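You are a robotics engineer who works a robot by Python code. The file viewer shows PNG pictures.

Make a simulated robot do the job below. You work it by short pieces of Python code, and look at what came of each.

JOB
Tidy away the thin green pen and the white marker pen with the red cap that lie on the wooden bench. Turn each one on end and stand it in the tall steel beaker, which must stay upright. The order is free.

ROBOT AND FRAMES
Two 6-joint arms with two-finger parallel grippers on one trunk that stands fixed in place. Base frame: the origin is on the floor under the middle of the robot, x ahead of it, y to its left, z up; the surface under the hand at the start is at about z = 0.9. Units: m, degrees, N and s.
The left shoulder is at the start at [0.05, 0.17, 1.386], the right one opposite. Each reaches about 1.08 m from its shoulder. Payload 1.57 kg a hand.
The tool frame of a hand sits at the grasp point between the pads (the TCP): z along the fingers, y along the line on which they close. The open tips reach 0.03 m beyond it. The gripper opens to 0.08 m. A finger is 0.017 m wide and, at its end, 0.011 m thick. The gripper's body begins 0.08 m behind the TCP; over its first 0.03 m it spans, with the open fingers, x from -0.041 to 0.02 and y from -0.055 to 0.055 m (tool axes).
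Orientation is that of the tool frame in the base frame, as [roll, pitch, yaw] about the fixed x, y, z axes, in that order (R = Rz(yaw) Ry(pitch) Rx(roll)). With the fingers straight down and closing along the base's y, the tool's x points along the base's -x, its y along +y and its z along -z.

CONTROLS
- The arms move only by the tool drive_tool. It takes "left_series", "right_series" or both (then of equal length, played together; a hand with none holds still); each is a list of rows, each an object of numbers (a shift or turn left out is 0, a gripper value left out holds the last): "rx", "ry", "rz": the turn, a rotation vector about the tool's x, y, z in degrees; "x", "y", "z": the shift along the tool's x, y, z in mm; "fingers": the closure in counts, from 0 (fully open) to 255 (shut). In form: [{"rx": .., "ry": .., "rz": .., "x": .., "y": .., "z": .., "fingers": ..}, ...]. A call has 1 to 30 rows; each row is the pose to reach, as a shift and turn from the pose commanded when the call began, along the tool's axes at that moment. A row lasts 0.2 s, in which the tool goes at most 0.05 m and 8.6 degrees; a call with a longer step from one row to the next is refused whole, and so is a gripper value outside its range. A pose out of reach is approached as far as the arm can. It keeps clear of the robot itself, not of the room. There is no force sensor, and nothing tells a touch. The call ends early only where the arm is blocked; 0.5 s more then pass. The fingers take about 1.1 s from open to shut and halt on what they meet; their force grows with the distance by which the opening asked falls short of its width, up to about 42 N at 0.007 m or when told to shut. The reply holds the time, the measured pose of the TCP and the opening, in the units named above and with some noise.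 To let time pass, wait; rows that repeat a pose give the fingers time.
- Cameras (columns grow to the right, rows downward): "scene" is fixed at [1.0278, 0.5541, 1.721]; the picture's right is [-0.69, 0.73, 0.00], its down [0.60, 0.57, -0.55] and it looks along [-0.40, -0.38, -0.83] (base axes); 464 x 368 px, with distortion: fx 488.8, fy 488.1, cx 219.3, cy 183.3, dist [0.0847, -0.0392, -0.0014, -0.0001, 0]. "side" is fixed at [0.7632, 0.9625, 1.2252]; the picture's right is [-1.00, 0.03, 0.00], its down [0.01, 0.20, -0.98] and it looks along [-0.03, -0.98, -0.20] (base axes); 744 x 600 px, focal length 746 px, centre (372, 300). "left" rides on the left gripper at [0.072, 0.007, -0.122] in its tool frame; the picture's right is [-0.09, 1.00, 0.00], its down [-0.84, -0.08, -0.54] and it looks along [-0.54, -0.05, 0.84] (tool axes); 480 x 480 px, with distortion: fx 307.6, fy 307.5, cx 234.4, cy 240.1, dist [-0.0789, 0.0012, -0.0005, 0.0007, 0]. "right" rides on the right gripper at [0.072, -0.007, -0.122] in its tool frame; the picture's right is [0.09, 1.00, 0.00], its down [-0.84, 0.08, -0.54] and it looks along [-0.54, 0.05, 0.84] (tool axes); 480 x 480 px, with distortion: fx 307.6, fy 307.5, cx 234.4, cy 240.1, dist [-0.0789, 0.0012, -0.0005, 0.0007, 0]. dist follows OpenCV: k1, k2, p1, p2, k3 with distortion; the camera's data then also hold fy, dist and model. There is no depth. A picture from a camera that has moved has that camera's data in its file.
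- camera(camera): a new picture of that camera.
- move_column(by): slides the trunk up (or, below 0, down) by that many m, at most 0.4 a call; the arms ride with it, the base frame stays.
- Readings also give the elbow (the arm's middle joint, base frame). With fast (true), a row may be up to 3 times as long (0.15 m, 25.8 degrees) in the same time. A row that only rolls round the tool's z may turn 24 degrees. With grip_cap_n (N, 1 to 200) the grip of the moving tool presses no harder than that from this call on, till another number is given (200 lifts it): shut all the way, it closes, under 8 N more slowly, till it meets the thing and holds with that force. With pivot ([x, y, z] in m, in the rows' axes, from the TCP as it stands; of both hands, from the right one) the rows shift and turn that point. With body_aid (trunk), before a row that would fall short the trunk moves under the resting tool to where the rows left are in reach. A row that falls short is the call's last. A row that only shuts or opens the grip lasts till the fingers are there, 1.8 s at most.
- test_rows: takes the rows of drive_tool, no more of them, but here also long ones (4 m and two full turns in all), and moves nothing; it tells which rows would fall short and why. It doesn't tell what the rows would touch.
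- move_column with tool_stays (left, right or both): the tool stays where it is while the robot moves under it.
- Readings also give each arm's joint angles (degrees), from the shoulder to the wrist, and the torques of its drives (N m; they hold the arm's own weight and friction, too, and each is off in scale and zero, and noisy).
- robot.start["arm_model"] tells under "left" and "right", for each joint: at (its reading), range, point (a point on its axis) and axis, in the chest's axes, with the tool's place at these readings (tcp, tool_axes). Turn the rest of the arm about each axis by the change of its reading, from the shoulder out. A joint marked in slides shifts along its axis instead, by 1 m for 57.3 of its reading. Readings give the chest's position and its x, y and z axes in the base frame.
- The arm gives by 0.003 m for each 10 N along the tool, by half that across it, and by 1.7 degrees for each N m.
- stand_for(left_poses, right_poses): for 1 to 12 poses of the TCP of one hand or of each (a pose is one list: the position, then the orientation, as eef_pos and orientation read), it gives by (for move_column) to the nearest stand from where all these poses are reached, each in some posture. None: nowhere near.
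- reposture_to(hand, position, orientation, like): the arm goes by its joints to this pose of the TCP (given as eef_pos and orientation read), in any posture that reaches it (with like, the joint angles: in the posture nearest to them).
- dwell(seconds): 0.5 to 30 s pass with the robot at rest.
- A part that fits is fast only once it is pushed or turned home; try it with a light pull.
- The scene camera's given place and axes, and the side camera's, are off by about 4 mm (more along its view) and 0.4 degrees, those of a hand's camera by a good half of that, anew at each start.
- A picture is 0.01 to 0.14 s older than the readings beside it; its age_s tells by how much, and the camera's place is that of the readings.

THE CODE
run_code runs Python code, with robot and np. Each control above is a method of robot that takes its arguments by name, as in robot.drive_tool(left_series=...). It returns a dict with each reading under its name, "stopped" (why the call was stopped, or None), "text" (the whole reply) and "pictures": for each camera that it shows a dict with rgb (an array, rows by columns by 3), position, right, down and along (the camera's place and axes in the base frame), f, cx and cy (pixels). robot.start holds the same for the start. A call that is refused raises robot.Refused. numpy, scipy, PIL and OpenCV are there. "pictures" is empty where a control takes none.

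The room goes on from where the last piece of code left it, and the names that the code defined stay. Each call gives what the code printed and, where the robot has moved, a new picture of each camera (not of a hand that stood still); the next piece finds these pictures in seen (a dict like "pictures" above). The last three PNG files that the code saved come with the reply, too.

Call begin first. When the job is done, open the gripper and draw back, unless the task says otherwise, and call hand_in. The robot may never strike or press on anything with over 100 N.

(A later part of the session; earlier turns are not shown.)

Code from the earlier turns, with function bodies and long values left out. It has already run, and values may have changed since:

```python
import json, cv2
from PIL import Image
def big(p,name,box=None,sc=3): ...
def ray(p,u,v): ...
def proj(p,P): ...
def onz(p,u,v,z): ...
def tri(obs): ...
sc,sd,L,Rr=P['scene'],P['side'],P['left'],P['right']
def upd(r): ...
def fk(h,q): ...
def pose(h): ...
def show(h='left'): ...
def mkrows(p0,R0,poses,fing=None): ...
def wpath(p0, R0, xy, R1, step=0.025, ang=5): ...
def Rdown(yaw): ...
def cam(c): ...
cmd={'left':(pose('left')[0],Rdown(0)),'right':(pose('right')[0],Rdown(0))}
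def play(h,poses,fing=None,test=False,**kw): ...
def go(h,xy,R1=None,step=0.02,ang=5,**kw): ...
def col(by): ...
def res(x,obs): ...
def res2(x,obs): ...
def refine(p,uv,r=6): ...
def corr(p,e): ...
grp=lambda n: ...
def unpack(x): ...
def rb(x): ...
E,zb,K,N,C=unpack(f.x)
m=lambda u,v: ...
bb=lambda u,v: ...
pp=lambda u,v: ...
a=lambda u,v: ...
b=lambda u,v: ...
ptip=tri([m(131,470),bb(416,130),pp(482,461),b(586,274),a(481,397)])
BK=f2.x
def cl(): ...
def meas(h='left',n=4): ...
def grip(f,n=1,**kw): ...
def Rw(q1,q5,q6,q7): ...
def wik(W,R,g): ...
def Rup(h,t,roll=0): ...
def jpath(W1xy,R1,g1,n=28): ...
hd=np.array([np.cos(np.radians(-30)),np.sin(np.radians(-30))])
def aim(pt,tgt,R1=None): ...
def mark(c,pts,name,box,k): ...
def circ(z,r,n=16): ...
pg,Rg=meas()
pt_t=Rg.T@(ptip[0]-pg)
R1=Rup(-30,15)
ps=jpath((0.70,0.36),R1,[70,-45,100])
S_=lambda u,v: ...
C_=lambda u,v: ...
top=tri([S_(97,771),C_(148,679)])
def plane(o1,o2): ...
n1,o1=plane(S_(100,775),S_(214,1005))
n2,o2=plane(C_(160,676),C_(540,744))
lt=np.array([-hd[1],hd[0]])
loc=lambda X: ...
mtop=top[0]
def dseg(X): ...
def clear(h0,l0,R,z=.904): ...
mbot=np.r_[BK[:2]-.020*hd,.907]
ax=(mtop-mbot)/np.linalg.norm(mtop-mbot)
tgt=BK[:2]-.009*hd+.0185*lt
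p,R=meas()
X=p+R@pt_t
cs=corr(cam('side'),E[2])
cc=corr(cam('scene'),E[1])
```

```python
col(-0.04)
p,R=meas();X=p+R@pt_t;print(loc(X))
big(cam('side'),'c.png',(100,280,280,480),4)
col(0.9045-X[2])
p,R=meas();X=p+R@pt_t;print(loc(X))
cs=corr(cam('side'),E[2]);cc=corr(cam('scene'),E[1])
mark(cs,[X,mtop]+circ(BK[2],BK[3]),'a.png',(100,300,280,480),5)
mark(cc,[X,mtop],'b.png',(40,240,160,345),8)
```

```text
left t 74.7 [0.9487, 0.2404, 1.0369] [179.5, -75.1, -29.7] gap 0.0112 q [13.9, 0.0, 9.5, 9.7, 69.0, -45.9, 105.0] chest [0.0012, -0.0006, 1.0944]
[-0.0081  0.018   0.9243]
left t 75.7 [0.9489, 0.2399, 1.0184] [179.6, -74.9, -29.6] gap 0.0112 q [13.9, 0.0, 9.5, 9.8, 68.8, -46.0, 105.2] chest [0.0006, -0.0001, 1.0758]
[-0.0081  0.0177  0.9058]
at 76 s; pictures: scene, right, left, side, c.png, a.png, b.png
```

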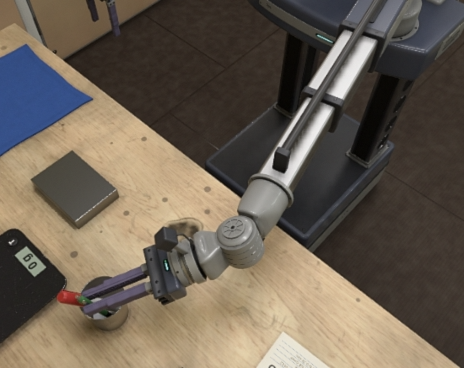

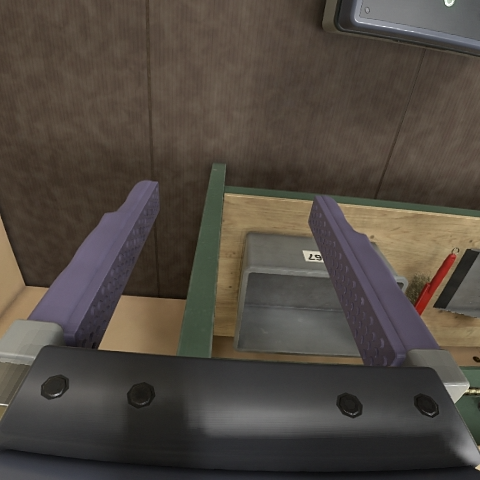

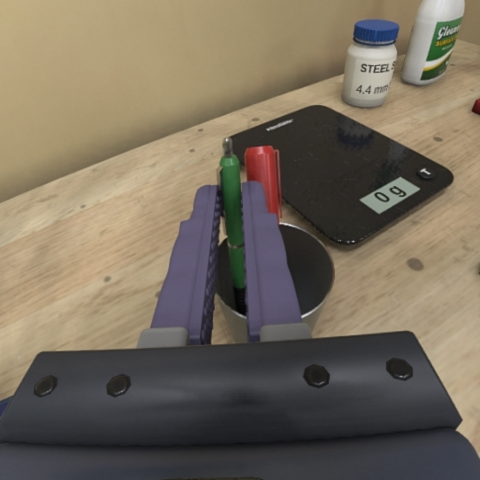

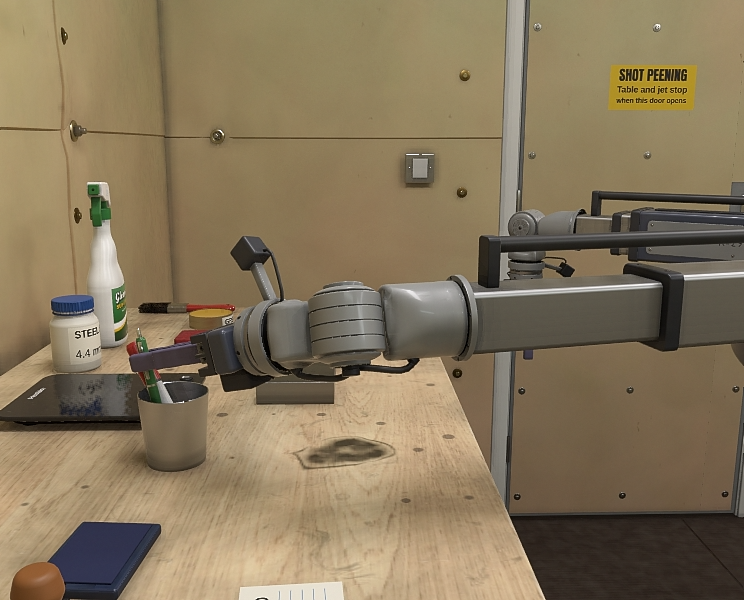

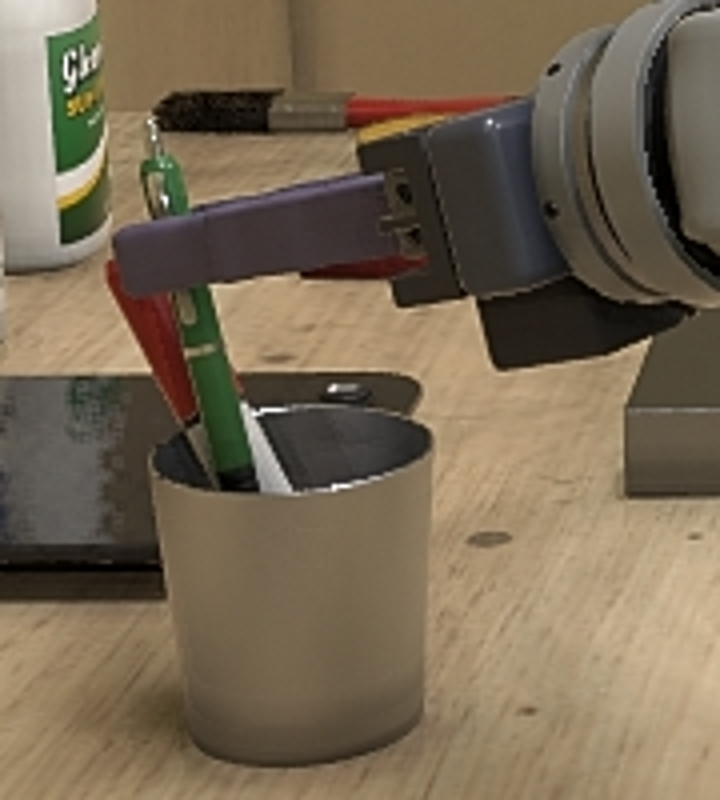

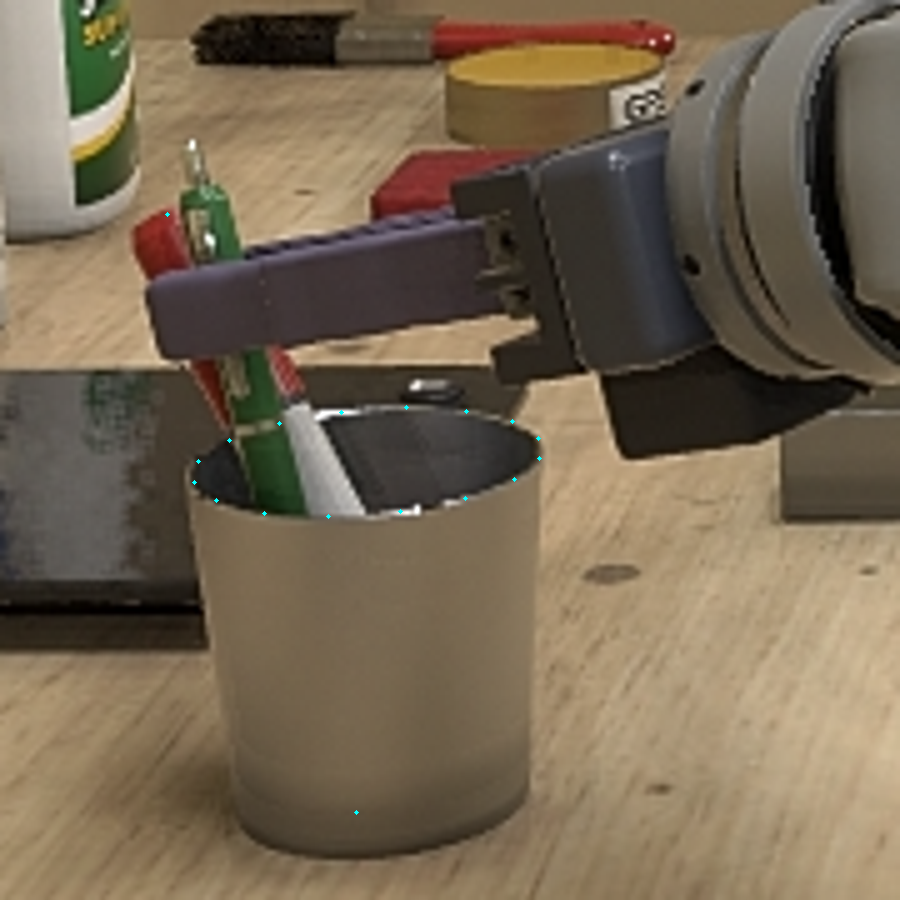

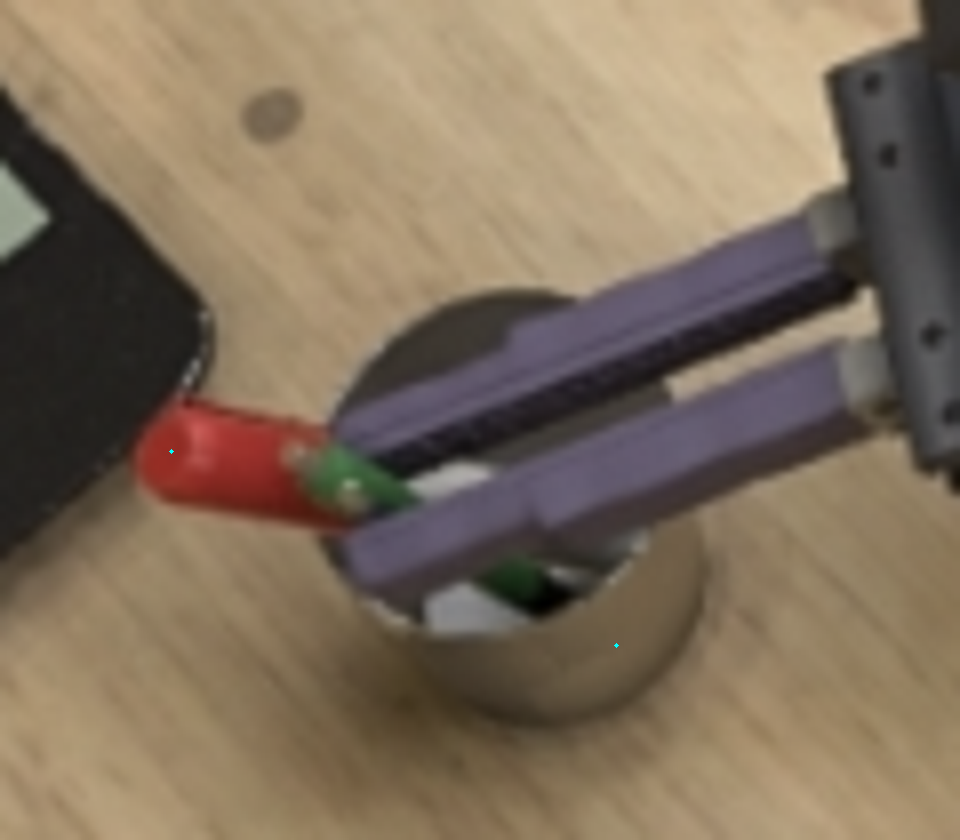

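```python
col(-0.0015)
p,R=meas();print(loc(p+R@pt_t))
upd(robot.drive_tool(left_series=[{'fingers':f} for f in (218,212,206,200,194,188,185)]));show()
upd(robot.dwell(seconds=1.5))
cs=corr(cam('side'),E[2]);cc=corr(cam('scene'),E[1])
mark(cs,[mtop]+circ(BK[2],BK[3]),'a.png',(100,300,280,480),5)
mark(cc,[mtop],'b.png',(40,240,160,345),8)
```

```text
left t 76.3 [0.9493, 0.2395, 1.0167] [179.6, -74.9, -29.6] gap 0.0112 q [13.9, 0.0, 9.5, 9.8, 68.7, -46.0, 105.2] chest [0.0012, 0.0002, 1.0739]
[-0.0075  0.0176  0.9041]
left t 77.8 [0.949, 0.2395, 1.0172] [179.6, -74.9, -29.5] gap 0.0212 q [13.9, 0.0, 9.5, 9.8, 68.8, -46.0, 105.2] chest [0.0011, 0.0002, 1.0741]
at 79 s; pictures: scene, left, side, a.png, b.png
```

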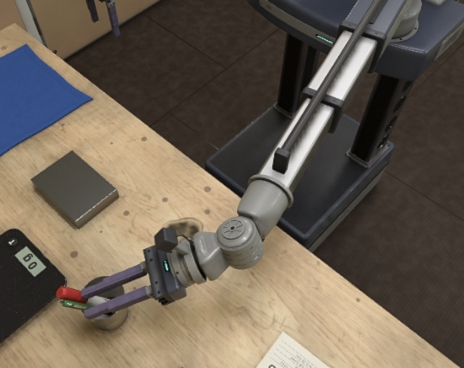

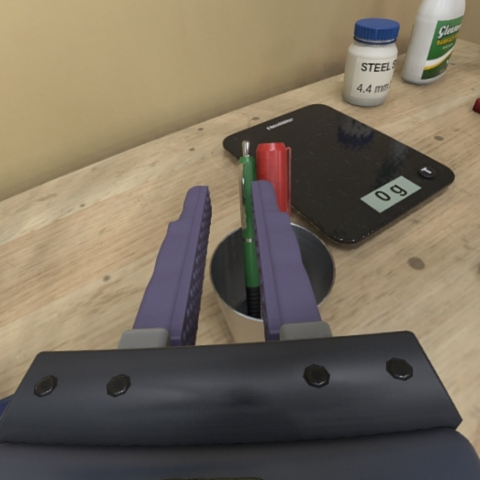

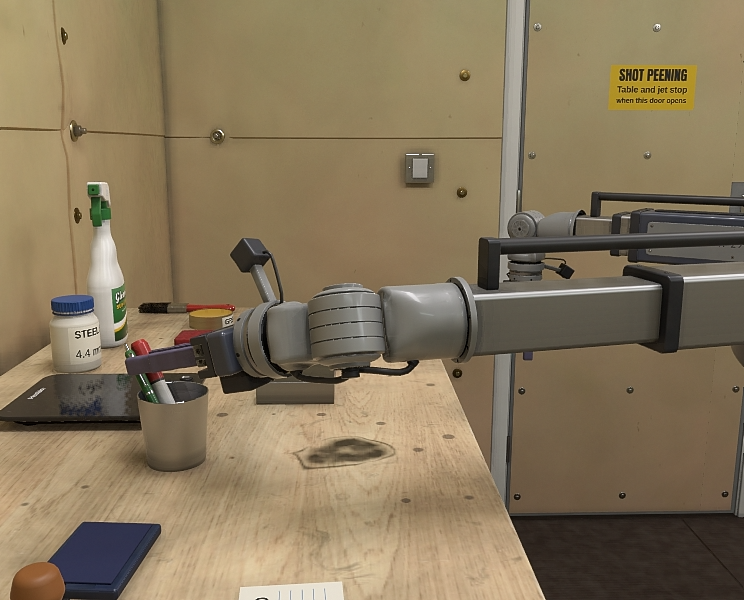

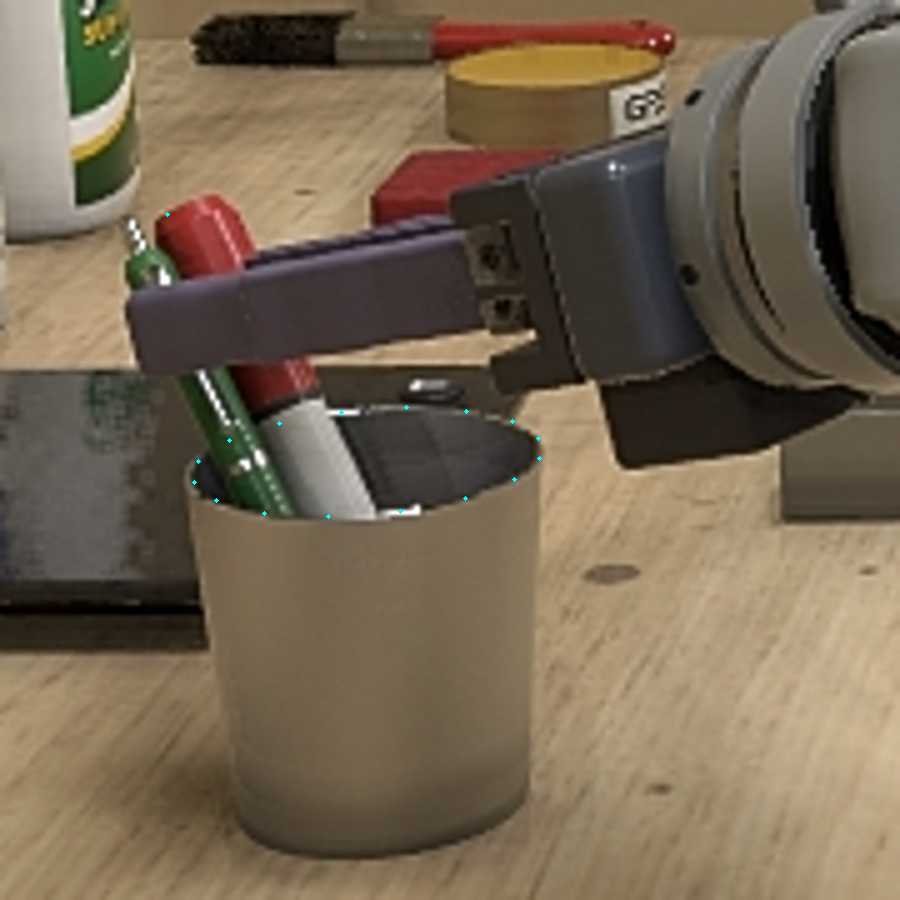

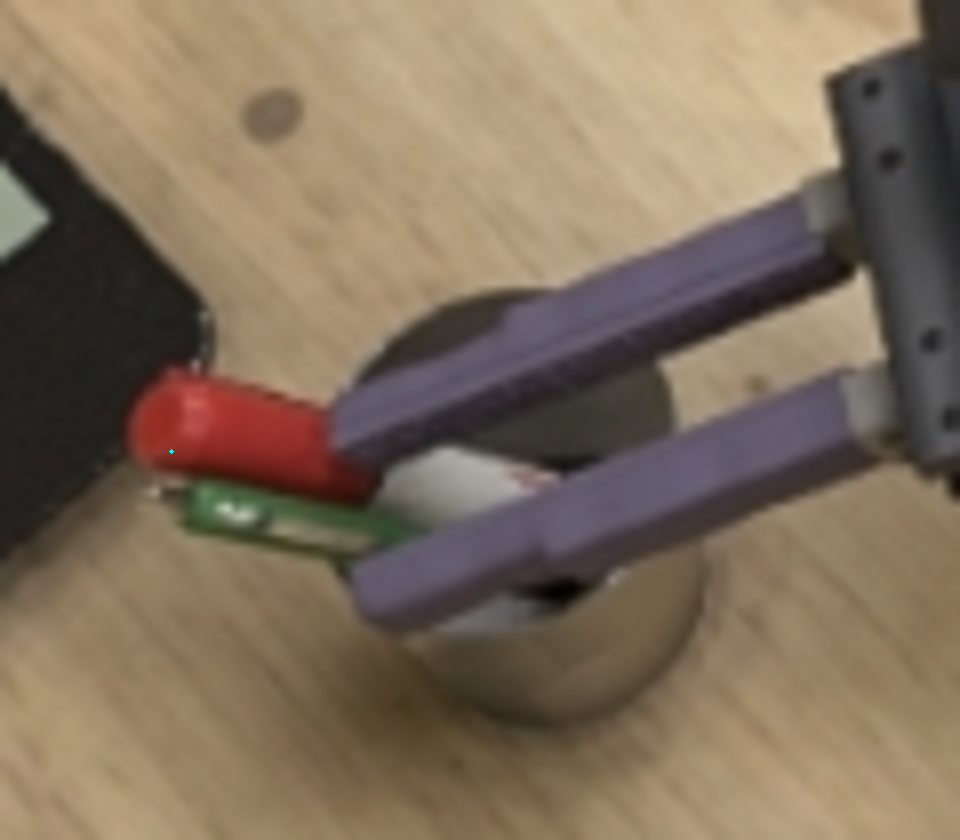

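```python
go('left',cmd['left'][0][:2]-0.03*hd,step=0.01)
col(0.24)
ps=jpath((0.87,0.225),Rdown(0),[0,-90,0])
print('lowest tip',min((p+R@[0,0,.03])[2] for p,R in ps))
print(play('left',ps,fing=0));show()
upd(robot.dwell(seconds=3))
cf=cl();cs=corr(cam('side'),E[2]);cc=corr(cam('scene'),E[1])
mark(cs,circ(BK[2],BK[3]),'a.png',(100,300,280,480),5)
big(cf,'b.png',(170,150,310,330),6)
big(cc,'c.png',(40,240,160,345),8)
```

```text
left t 80.6 [0.9217, 0.2541, 1.0164] [179.6, -75.0, -29.5] gap 0.0212 q [15.6, 0.0, 8.8, 9.1, 69.4, -47.5, 104.3] chest [0.0011, 0.0002, 1.0741]
left t 83.7 [0.9229, 0.2549, 1.2581] [179.5, -74.9, -29.5] gap 0.0212 q [15.6, 0.0, 8.9, 9.2, 69.4, -47.5, 104.4] chest [-0.0006, -0.0002, 1.3157]
[ 69.4749 -47.5765 104.1743] [  0.     -90.      -3.9068]
lowest tip 1.0632582337587893
True
left t 89.7 [0.87, 0.2242, 1.094] [-179.9, 0.1, 179.8] gap 0.0795 q [3.9, 0.0, 11.9, 12.2, 0.2, -89.9, -4.1] chest [-0.0004, -0.0005, 1.3153]
at 93 s; pictures: scene, right, left, side, a.png, b.png, c.png
```

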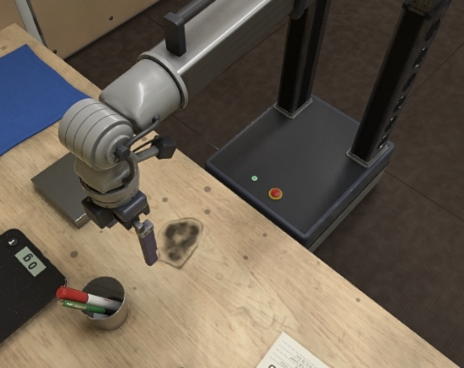

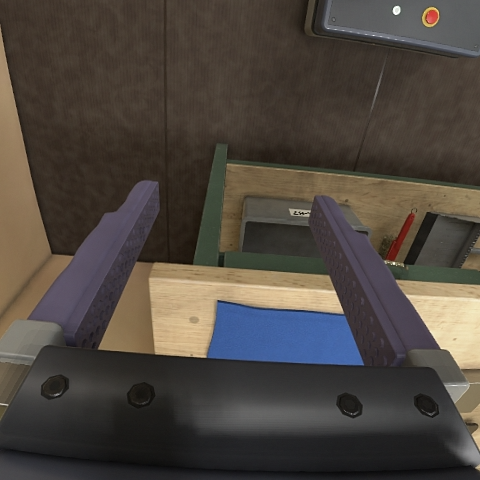

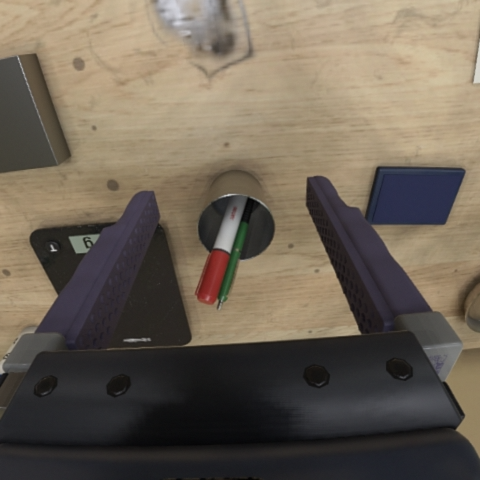

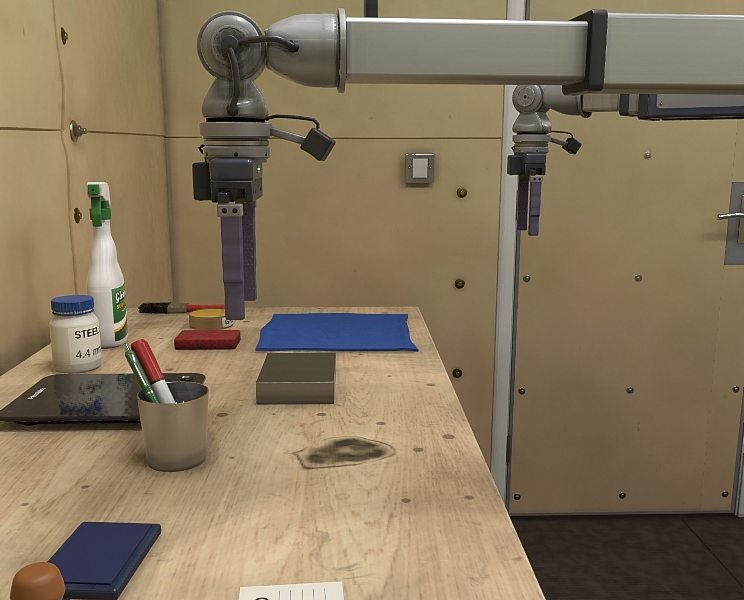

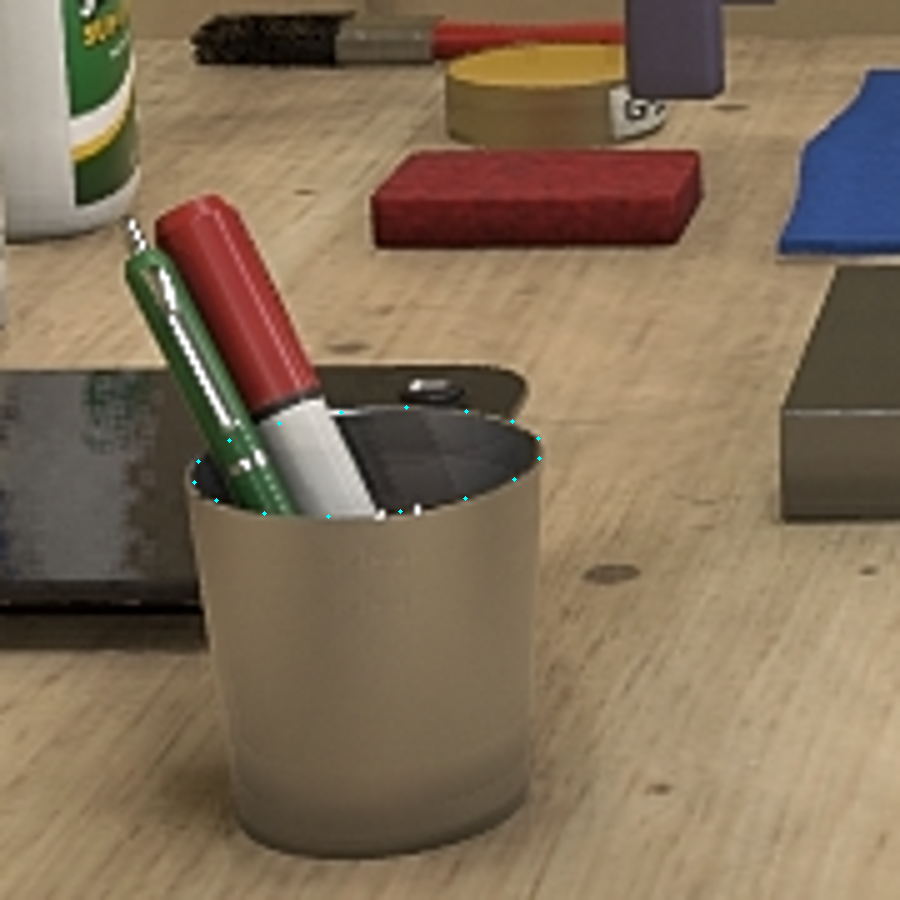

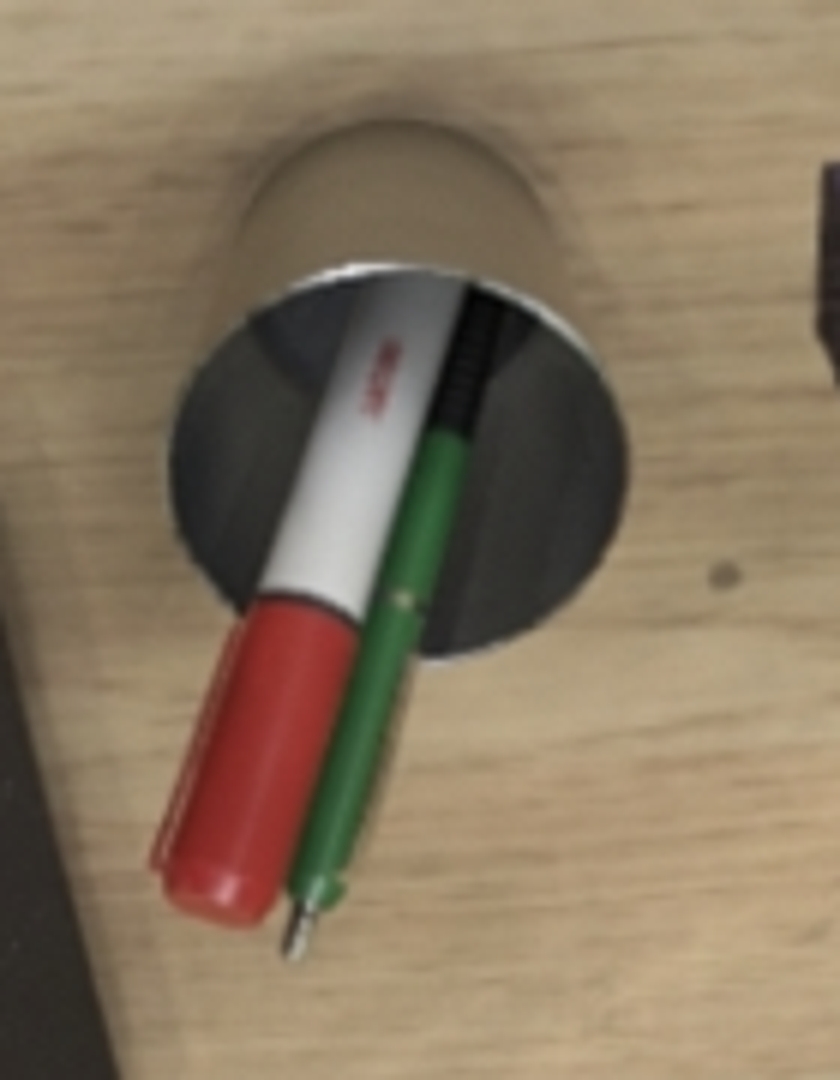

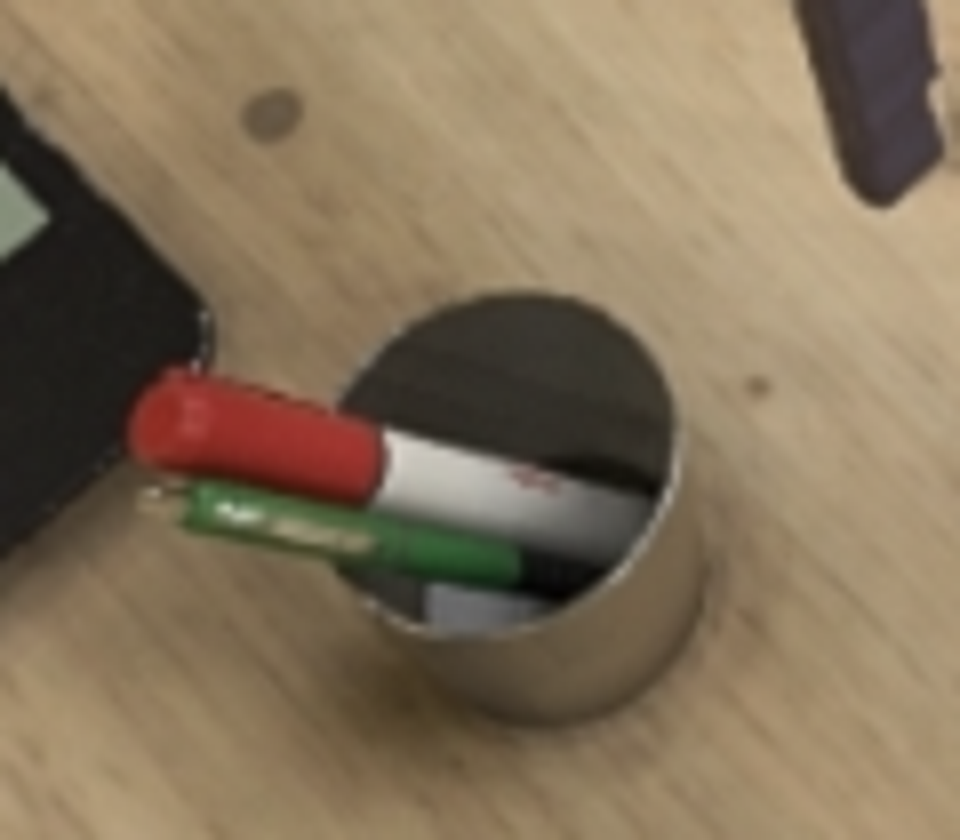

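```python
S_=lambda u,v:(cs,100+u/5-.4,300+v/5-.4);C_=lambda u,v:(cc,40+u/8-.44,240+v/8-.44);F_=lambda u,v:(cf,170+u/6-.42,150+v/6-.42)
for n,t,Ln in(('pen',tri([S_(131,218),C_(148,497),F_(291,957)]),.142),('marker',tri([S_(190,208),C_(163,420),F_(215,910)]),.135)):
    print(n,t)
col(0.06)
go('left',(0.60,0.40))
upd(robot.dwell(seconds=5))
e=cam('side')['rgb'].astype(float);d=np.abs(cv2.GaussianBlur(e-sd['rgb'].astype(float),(0,0),1.5)).max(2)
Image.fromarray(np.clip(d*3,0,255).astype(np.uint8)).save('a.png')
```

```text
pen (array([0.9969, 0.2003, 1.0219]), [0.0009, 0.0007, 0.0004])
marker (array([0.9868, 0.1904, 1.0216]), [0.0004, 0.0001, 0.0004])
left t 93.8 [0.8701, 0.2251, 1.1553] [-179.9, 0.1, 179.9] gap 0.0795 q [3.9, 0.0, 11.9, 12.2, 0.3, -89.9, -4.0] chest [0.0011, -0.0008, 1.3748]
left t 97.8 [0.5996, 0.3999, 1.153] [-179.8, 0.2, 179.8] gap 0.0795 q [22.8, 0.0, 5.5, 5.7, 0.4, -89.9, -23.0] chest [-0.0001, -0.0003, 1.3738]
at 103 s; pictures: scene, right, left, side, a.png
```

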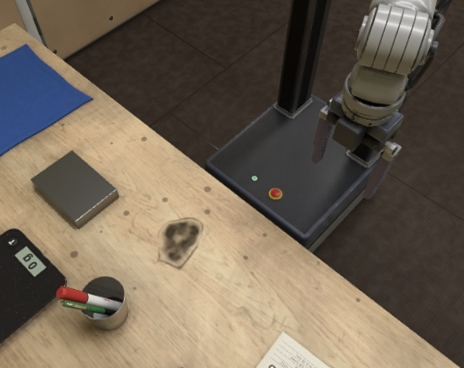

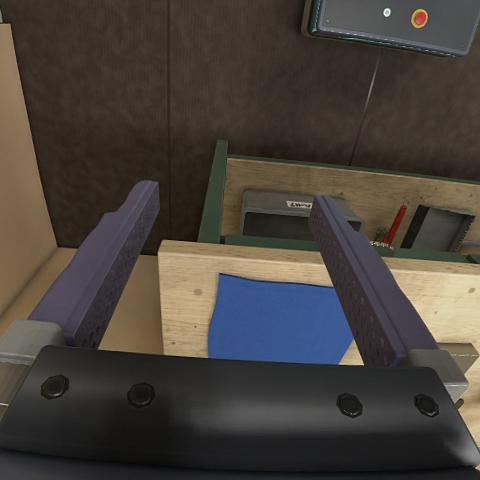

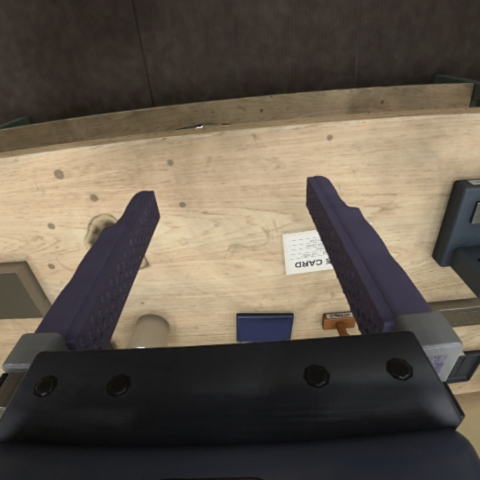

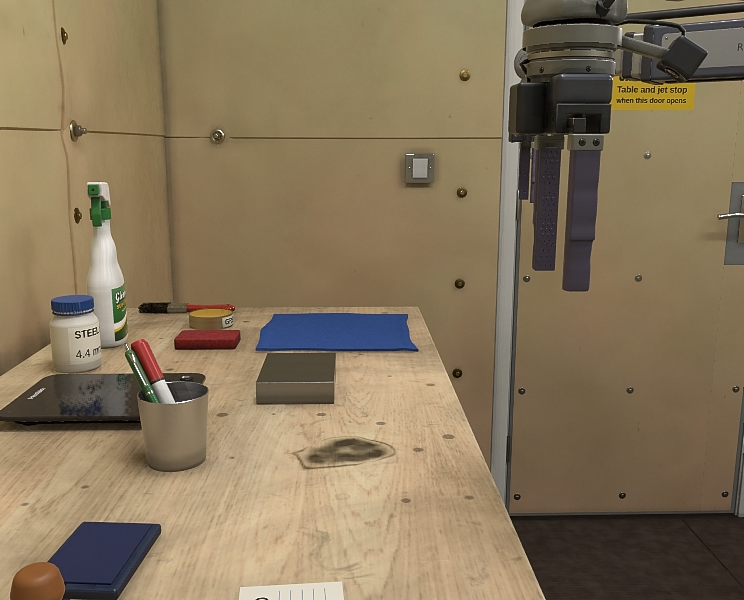

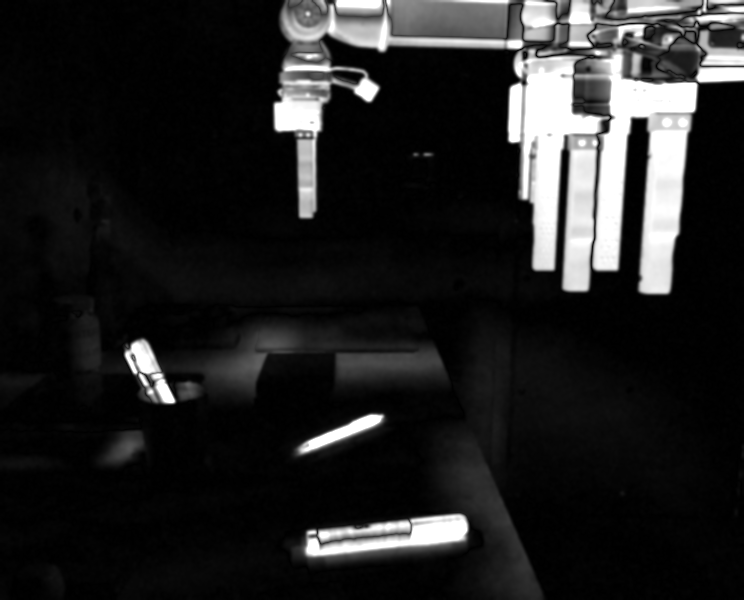

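Request:
hand_in()

```text
Handed in.
```

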